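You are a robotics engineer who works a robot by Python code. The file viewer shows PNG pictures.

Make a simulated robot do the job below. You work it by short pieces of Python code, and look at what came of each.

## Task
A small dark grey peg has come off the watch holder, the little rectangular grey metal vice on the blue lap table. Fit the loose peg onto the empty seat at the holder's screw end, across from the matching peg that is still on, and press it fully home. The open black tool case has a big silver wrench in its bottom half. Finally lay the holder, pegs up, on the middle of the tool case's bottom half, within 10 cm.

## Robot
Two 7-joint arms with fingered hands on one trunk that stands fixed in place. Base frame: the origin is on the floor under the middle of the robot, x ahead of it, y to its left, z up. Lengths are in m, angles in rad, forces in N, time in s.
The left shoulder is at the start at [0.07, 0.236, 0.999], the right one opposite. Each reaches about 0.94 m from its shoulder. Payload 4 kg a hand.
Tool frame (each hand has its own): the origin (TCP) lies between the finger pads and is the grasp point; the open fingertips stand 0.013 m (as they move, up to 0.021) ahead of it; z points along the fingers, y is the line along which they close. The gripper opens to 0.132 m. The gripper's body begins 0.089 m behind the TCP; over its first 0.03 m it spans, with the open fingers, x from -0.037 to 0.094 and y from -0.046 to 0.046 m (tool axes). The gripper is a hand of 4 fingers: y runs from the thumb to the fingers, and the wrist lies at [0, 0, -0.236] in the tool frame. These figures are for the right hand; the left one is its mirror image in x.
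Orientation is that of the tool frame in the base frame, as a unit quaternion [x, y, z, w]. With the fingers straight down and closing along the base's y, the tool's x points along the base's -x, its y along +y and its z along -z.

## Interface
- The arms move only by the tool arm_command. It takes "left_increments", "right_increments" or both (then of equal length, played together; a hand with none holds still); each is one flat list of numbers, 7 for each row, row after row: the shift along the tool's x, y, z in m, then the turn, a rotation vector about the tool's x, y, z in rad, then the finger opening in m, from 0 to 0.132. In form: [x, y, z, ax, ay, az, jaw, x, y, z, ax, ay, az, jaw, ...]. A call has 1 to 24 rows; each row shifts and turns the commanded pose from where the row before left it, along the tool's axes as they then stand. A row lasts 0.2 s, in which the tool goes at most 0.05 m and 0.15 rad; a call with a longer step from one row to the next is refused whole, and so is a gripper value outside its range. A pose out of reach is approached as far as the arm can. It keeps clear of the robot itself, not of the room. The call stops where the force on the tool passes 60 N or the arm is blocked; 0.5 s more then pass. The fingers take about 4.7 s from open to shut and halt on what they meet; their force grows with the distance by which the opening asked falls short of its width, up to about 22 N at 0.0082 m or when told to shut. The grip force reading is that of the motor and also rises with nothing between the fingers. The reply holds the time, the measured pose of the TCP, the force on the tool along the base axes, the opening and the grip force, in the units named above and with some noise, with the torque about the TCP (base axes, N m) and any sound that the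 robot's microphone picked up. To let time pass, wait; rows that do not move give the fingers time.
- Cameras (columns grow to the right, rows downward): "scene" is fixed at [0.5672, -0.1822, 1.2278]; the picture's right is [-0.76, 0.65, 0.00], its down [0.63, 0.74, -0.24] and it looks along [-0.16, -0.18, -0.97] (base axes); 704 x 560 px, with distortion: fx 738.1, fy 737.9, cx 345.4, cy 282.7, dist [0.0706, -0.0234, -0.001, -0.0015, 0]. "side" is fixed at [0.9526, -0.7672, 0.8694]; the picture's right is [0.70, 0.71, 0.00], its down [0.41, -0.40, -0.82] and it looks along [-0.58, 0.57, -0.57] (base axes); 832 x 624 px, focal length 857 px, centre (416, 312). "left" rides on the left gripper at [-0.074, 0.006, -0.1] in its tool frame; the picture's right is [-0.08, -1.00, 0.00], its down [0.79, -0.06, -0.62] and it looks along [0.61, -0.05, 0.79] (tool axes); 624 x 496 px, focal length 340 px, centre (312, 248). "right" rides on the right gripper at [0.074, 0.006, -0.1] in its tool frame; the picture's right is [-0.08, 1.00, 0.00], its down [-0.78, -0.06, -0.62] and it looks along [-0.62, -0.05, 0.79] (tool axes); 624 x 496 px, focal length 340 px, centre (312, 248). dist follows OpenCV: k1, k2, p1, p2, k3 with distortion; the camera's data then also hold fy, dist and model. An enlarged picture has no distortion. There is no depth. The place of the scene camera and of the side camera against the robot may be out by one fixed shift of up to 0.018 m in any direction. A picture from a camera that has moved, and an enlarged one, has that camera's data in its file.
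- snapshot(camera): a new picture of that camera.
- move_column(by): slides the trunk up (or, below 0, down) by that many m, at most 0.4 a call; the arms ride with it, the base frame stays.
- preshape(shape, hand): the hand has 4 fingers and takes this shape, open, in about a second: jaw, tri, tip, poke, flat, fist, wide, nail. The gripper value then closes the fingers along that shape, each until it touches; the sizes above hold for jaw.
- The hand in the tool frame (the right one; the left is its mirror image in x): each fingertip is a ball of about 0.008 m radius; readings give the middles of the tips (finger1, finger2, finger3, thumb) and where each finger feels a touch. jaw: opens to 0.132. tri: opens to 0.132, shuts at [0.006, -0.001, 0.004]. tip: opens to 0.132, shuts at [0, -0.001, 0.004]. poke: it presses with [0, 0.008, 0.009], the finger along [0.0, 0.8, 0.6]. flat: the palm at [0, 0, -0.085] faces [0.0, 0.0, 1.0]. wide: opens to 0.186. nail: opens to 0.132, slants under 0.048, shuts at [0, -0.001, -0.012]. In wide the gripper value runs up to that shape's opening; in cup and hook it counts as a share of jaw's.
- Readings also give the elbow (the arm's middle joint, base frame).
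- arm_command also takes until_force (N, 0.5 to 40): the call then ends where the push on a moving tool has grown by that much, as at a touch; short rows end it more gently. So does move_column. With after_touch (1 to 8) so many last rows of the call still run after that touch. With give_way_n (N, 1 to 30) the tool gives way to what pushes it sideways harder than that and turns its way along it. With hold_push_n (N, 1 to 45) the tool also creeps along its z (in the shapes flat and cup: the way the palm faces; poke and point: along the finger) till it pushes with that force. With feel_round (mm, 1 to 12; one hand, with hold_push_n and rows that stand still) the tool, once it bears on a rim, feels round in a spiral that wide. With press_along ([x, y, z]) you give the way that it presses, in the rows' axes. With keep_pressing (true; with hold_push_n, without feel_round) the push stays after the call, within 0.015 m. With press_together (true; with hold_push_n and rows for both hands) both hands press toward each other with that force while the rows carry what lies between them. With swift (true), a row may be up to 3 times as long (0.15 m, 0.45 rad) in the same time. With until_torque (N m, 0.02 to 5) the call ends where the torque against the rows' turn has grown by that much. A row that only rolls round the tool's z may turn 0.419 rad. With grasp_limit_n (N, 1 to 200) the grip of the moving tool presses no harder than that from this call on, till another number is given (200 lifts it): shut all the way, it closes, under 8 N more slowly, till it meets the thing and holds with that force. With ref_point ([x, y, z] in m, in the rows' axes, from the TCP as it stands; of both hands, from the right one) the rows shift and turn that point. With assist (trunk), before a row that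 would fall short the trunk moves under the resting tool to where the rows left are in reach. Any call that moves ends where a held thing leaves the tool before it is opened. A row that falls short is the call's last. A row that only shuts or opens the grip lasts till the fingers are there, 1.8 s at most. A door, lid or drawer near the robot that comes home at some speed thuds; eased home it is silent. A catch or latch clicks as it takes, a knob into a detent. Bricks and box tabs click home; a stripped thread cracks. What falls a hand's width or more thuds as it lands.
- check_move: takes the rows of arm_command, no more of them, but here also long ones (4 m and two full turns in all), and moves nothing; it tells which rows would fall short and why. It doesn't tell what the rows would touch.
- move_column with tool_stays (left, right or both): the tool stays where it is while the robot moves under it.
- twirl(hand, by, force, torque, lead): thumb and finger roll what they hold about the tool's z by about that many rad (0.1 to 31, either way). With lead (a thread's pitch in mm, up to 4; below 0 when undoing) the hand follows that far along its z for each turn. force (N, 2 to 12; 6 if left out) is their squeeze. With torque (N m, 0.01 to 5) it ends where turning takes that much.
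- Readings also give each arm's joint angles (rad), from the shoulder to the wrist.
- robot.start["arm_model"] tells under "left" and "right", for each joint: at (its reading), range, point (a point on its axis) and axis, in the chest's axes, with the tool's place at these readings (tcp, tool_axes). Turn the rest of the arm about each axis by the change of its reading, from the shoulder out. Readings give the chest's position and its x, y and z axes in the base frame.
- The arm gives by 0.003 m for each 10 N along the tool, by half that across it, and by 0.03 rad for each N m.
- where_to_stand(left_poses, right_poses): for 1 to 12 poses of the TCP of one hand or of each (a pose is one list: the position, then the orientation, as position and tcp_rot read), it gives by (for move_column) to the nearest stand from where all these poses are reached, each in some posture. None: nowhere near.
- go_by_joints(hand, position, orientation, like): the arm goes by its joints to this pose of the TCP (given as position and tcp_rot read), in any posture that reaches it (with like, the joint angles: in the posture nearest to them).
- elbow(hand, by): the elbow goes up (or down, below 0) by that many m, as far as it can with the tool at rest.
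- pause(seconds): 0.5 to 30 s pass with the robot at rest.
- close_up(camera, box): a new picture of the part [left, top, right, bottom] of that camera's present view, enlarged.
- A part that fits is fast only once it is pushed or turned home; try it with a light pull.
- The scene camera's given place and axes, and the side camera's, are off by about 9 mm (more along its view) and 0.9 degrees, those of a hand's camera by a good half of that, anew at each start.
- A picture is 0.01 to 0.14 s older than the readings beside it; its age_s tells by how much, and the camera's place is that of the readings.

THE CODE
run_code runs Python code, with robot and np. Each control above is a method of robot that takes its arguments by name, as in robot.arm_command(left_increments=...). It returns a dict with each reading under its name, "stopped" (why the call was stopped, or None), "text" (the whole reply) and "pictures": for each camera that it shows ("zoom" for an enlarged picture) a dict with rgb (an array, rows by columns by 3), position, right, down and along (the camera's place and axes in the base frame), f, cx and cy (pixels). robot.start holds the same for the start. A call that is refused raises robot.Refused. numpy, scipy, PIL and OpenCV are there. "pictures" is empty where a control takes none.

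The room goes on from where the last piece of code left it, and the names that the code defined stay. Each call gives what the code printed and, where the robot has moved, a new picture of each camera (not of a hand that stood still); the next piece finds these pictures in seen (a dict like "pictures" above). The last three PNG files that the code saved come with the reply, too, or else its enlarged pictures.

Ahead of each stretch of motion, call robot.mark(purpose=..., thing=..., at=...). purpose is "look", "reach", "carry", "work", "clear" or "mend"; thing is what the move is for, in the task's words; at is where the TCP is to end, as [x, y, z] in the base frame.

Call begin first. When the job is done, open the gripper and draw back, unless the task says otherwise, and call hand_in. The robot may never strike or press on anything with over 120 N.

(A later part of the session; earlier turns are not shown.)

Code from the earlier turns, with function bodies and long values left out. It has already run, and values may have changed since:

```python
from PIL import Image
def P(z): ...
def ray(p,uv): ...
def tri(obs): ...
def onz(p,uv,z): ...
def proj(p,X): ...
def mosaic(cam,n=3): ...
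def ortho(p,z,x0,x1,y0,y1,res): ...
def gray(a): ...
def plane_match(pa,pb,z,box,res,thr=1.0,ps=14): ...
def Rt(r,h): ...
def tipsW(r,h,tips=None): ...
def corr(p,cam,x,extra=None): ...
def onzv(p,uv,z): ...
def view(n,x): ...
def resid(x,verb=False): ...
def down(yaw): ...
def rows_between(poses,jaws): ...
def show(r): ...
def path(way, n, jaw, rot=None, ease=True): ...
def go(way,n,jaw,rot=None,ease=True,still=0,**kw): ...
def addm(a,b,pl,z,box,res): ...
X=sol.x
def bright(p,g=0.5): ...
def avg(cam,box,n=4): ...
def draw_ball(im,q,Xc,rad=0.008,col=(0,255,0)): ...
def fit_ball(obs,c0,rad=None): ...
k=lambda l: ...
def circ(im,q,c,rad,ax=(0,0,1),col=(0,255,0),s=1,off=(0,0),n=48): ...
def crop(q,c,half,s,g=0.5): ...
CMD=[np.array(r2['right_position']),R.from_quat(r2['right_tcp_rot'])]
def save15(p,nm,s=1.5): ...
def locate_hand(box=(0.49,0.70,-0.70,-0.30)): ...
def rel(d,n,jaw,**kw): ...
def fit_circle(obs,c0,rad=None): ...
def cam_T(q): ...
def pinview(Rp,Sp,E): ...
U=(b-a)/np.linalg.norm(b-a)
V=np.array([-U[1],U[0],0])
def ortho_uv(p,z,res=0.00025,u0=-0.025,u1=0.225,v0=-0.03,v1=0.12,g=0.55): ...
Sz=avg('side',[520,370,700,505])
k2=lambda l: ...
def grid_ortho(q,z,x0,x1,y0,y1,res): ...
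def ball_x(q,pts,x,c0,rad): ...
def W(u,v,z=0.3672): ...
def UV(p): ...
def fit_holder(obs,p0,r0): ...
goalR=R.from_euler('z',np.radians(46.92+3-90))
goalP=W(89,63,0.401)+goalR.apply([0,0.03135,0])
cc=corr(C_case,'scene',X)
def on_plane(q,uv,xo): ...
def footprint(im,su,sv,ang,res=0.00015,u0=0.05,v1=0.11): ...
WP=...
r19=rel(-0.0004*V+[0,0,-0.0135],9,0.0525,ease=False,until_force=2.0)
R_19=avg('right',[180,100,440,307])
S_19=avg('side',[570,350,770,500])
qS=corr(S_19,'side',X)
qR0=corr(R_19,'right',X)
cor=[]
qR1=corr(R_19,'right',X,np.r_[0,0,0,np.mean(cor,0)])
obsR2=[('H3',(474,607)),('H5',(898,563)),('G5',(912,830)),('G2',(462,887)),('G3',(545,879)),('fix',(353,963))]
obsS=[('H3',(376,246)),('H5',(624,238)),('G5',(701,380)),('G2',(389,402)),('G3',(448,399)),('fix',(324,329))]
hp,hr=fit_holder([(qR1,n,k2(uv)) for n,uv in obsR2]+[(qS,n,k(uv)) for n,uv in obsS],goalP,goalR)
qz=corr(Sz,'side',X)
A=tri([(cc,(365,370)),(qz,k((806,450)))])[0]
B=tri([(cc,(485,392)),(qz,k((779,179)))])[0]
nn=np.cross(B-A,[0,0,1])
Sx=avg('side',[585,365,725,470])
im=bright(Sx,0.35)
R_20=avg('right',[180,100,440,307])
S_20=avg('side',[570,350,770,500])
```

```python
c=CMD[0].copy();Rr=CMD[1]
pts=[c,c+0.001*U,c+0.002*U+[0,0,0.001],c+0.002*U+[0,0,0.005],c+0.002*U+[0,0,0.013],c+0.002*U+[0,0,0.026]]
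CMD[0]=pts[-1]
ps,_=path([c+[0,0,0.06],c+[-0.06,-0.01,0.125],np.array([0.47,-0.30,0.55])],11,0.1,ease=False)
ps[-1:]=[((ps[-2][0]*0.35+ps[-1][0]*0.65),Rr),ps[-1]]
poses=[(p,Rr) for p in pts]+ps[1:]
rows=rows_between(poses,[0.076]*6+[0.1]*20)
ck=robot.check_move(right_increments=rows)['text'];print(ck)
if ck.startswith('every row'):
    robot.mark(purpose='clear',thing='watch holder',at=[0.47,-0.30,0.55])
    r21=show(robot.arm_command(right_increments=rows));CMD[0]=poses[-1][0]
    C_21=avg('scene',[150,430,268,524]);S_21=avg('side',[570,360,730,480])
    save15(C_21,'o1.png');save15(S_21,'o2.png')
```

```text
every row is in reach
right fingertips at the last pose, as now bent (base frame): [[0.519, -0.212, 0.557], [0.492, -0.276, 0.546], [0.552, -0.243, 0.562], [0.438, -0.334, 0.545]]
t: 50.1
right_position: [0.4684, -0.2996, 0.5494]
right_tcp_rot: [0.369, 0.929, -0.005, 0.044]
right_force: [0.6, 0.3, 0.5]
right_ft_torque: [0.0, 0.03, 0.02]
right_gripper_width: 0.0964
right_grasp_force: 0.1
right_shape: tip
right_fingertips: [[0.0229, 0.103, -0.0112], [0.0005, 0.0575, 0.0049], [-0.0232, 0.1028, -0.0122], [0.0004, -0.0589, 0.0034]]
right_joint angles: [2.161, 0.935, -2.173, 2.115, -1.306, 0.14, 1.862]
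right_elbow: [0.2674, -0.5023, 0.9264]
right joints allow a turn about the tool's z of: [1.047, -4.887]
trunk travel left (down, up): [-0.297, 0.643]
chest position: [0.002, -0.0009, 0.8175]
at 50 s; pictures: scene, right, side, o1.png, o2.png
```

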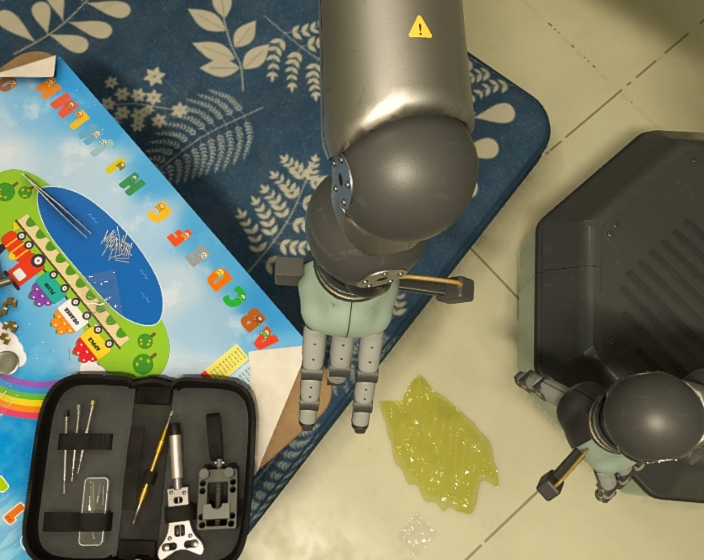

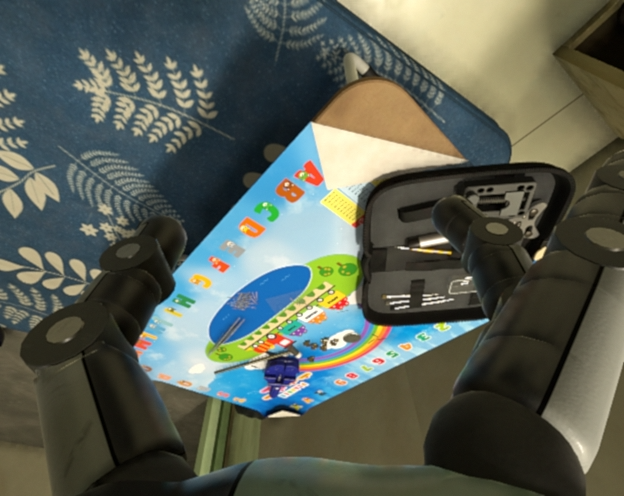

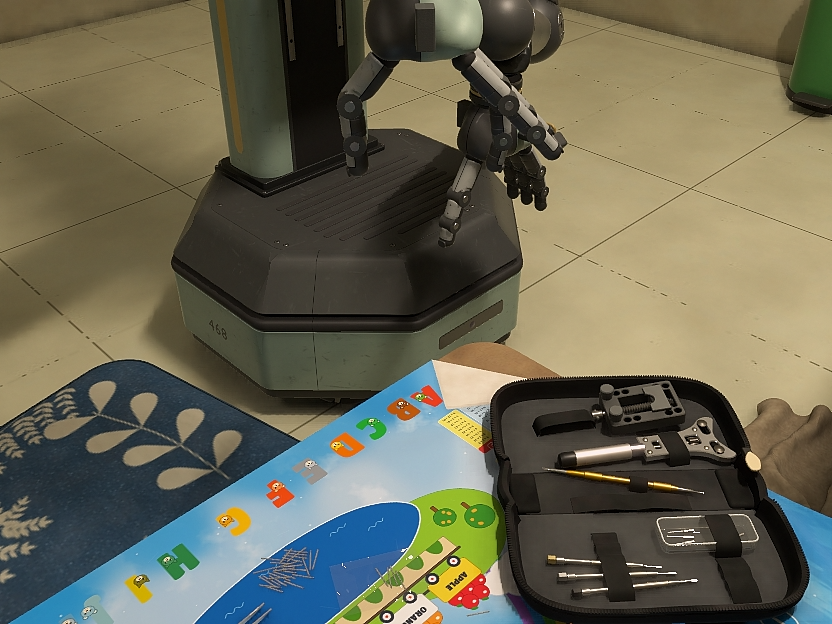

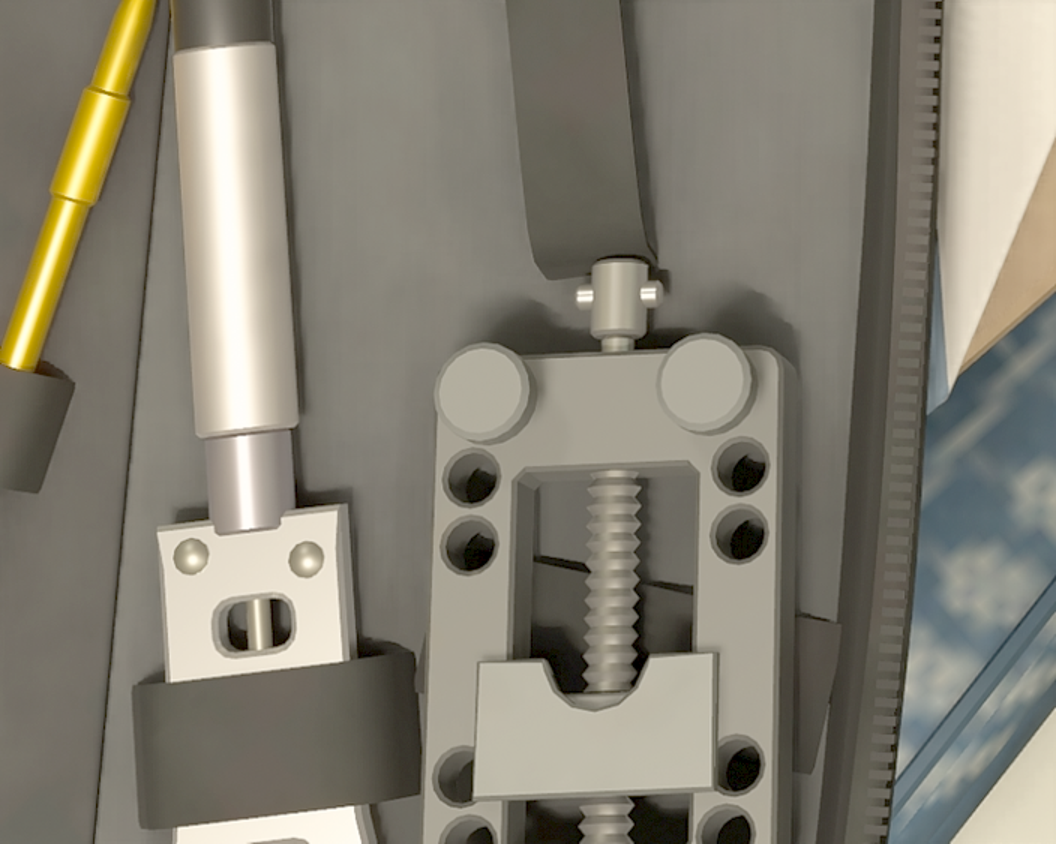

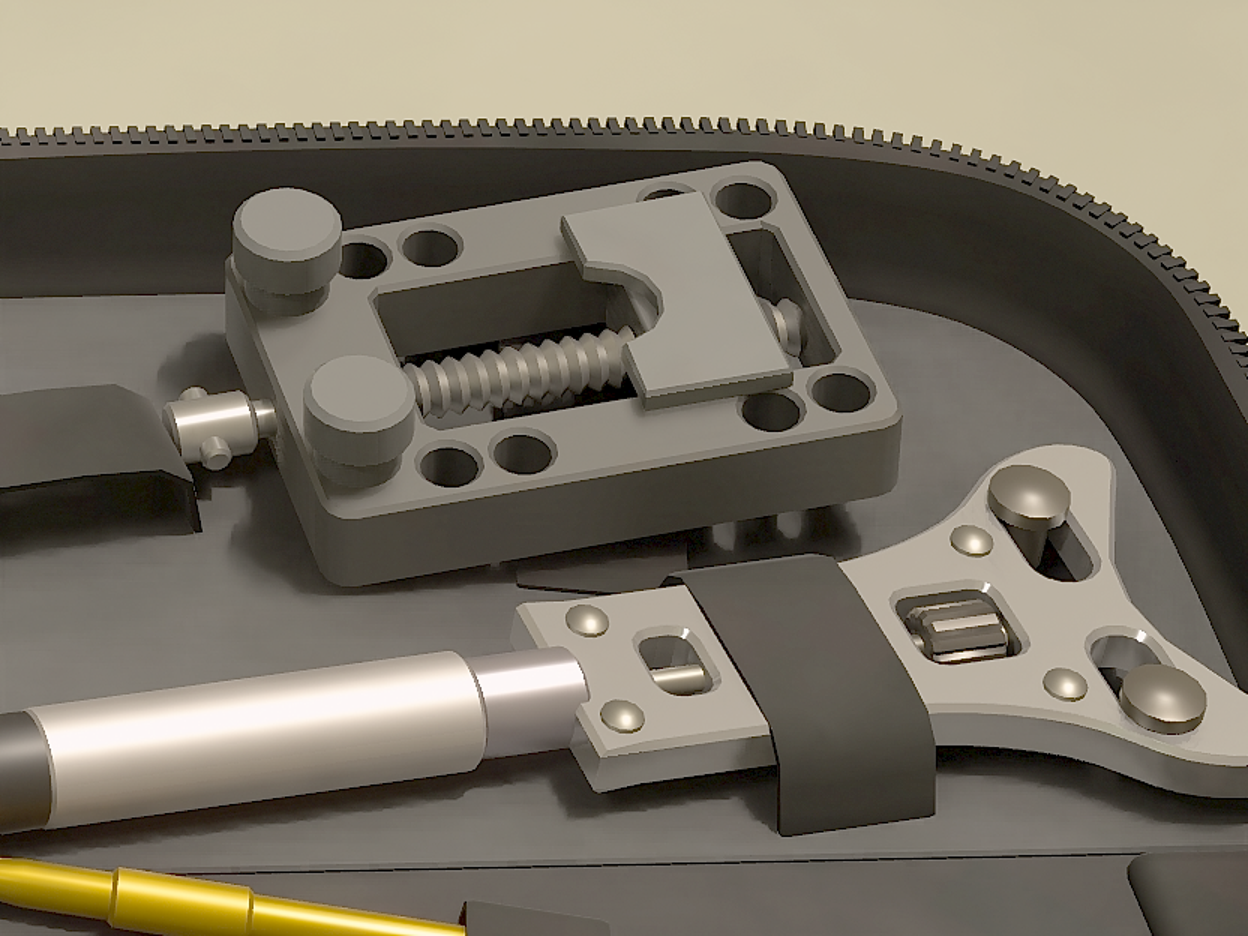

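```python
qS=corr(S_21,'side',X);qC=corr(C_21,'scene',X)
oS=[('H3',(430,246)),('H5',(744,199)),('G5',(841,389)),('G2',(449,465)),('G3',(523,452)),('fix',(358,389))]
oC=[('H3',(738,534)),('G2',(471,478)),('G3',(469,545)),('fix',(483,389))]
hp,hr=fit_holder([(qS,n,k(uv)) for n,uv in oS]+[(qC,n,k(uv)) for n,uv in oC],goalP,goalR)
print('tilt',np.degrees(np.arccos(hr.apply([0,0,1])[2])),'from middle',np.linalg.norm(UV(hp)[:2]-[89,47]))
for a in [(-.0215,-.03135),(.0215,-.03135),(-.0215,.03135),(.0215,.03135),(0,0)]: print(UV(hp+hr.apply([*a,0])).round(1))
pg,e=tri([(qS,k((286,220))),(qC,k((704,381)))]);fx,e2=tri([(qS,k((358,389))),(qC,k((483,389)))])
print('peg in holder',hr.inv().apply(pg-hp)*1000,'fixed',hr.inv().apply(fx-hp)*1000,e,e2)
a=robot.start['pictures']['scene']['rgb'].astype(float);b=seen['scene']['rgb'].astype(float)
Image.fromarray(np.clip(np.abs(a-b*np.median(a[100:370,0:150])/np.median(b[100:370,0:150]))*3,0,255).astype(np.uint8)).save('o1.png')
```

```text
holder [ 0.6838 -0.2517  0.3719] zxy deg [-39.1578   8.2423   1.2335] rms 0.1063250783543668
tilt 8.333410410159626 from middle 33.403696546599505
[85.2 83.5  0.7]
[88.2 40.6 -0.2]
[147.1  87.7   9.7]
[150.1  44.8   8.8]
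[117.7  64.2   4.7]
peg in holder [-13.4541 -25.9953  21.7186] fixed [ 13.5193 -25.7621  21.5089] [0.0, 0.0] [0.1, 0.1]
at 50 s; pictures: o1.png
```

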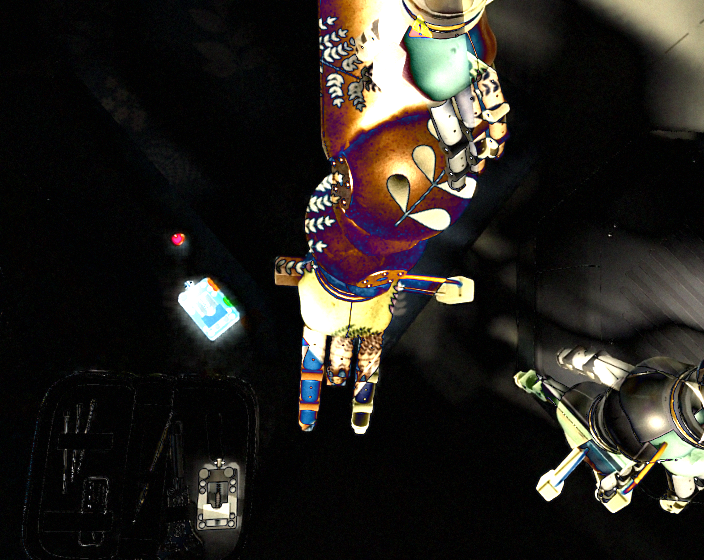

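Request:
hand_in()

```text
Handed in.
```

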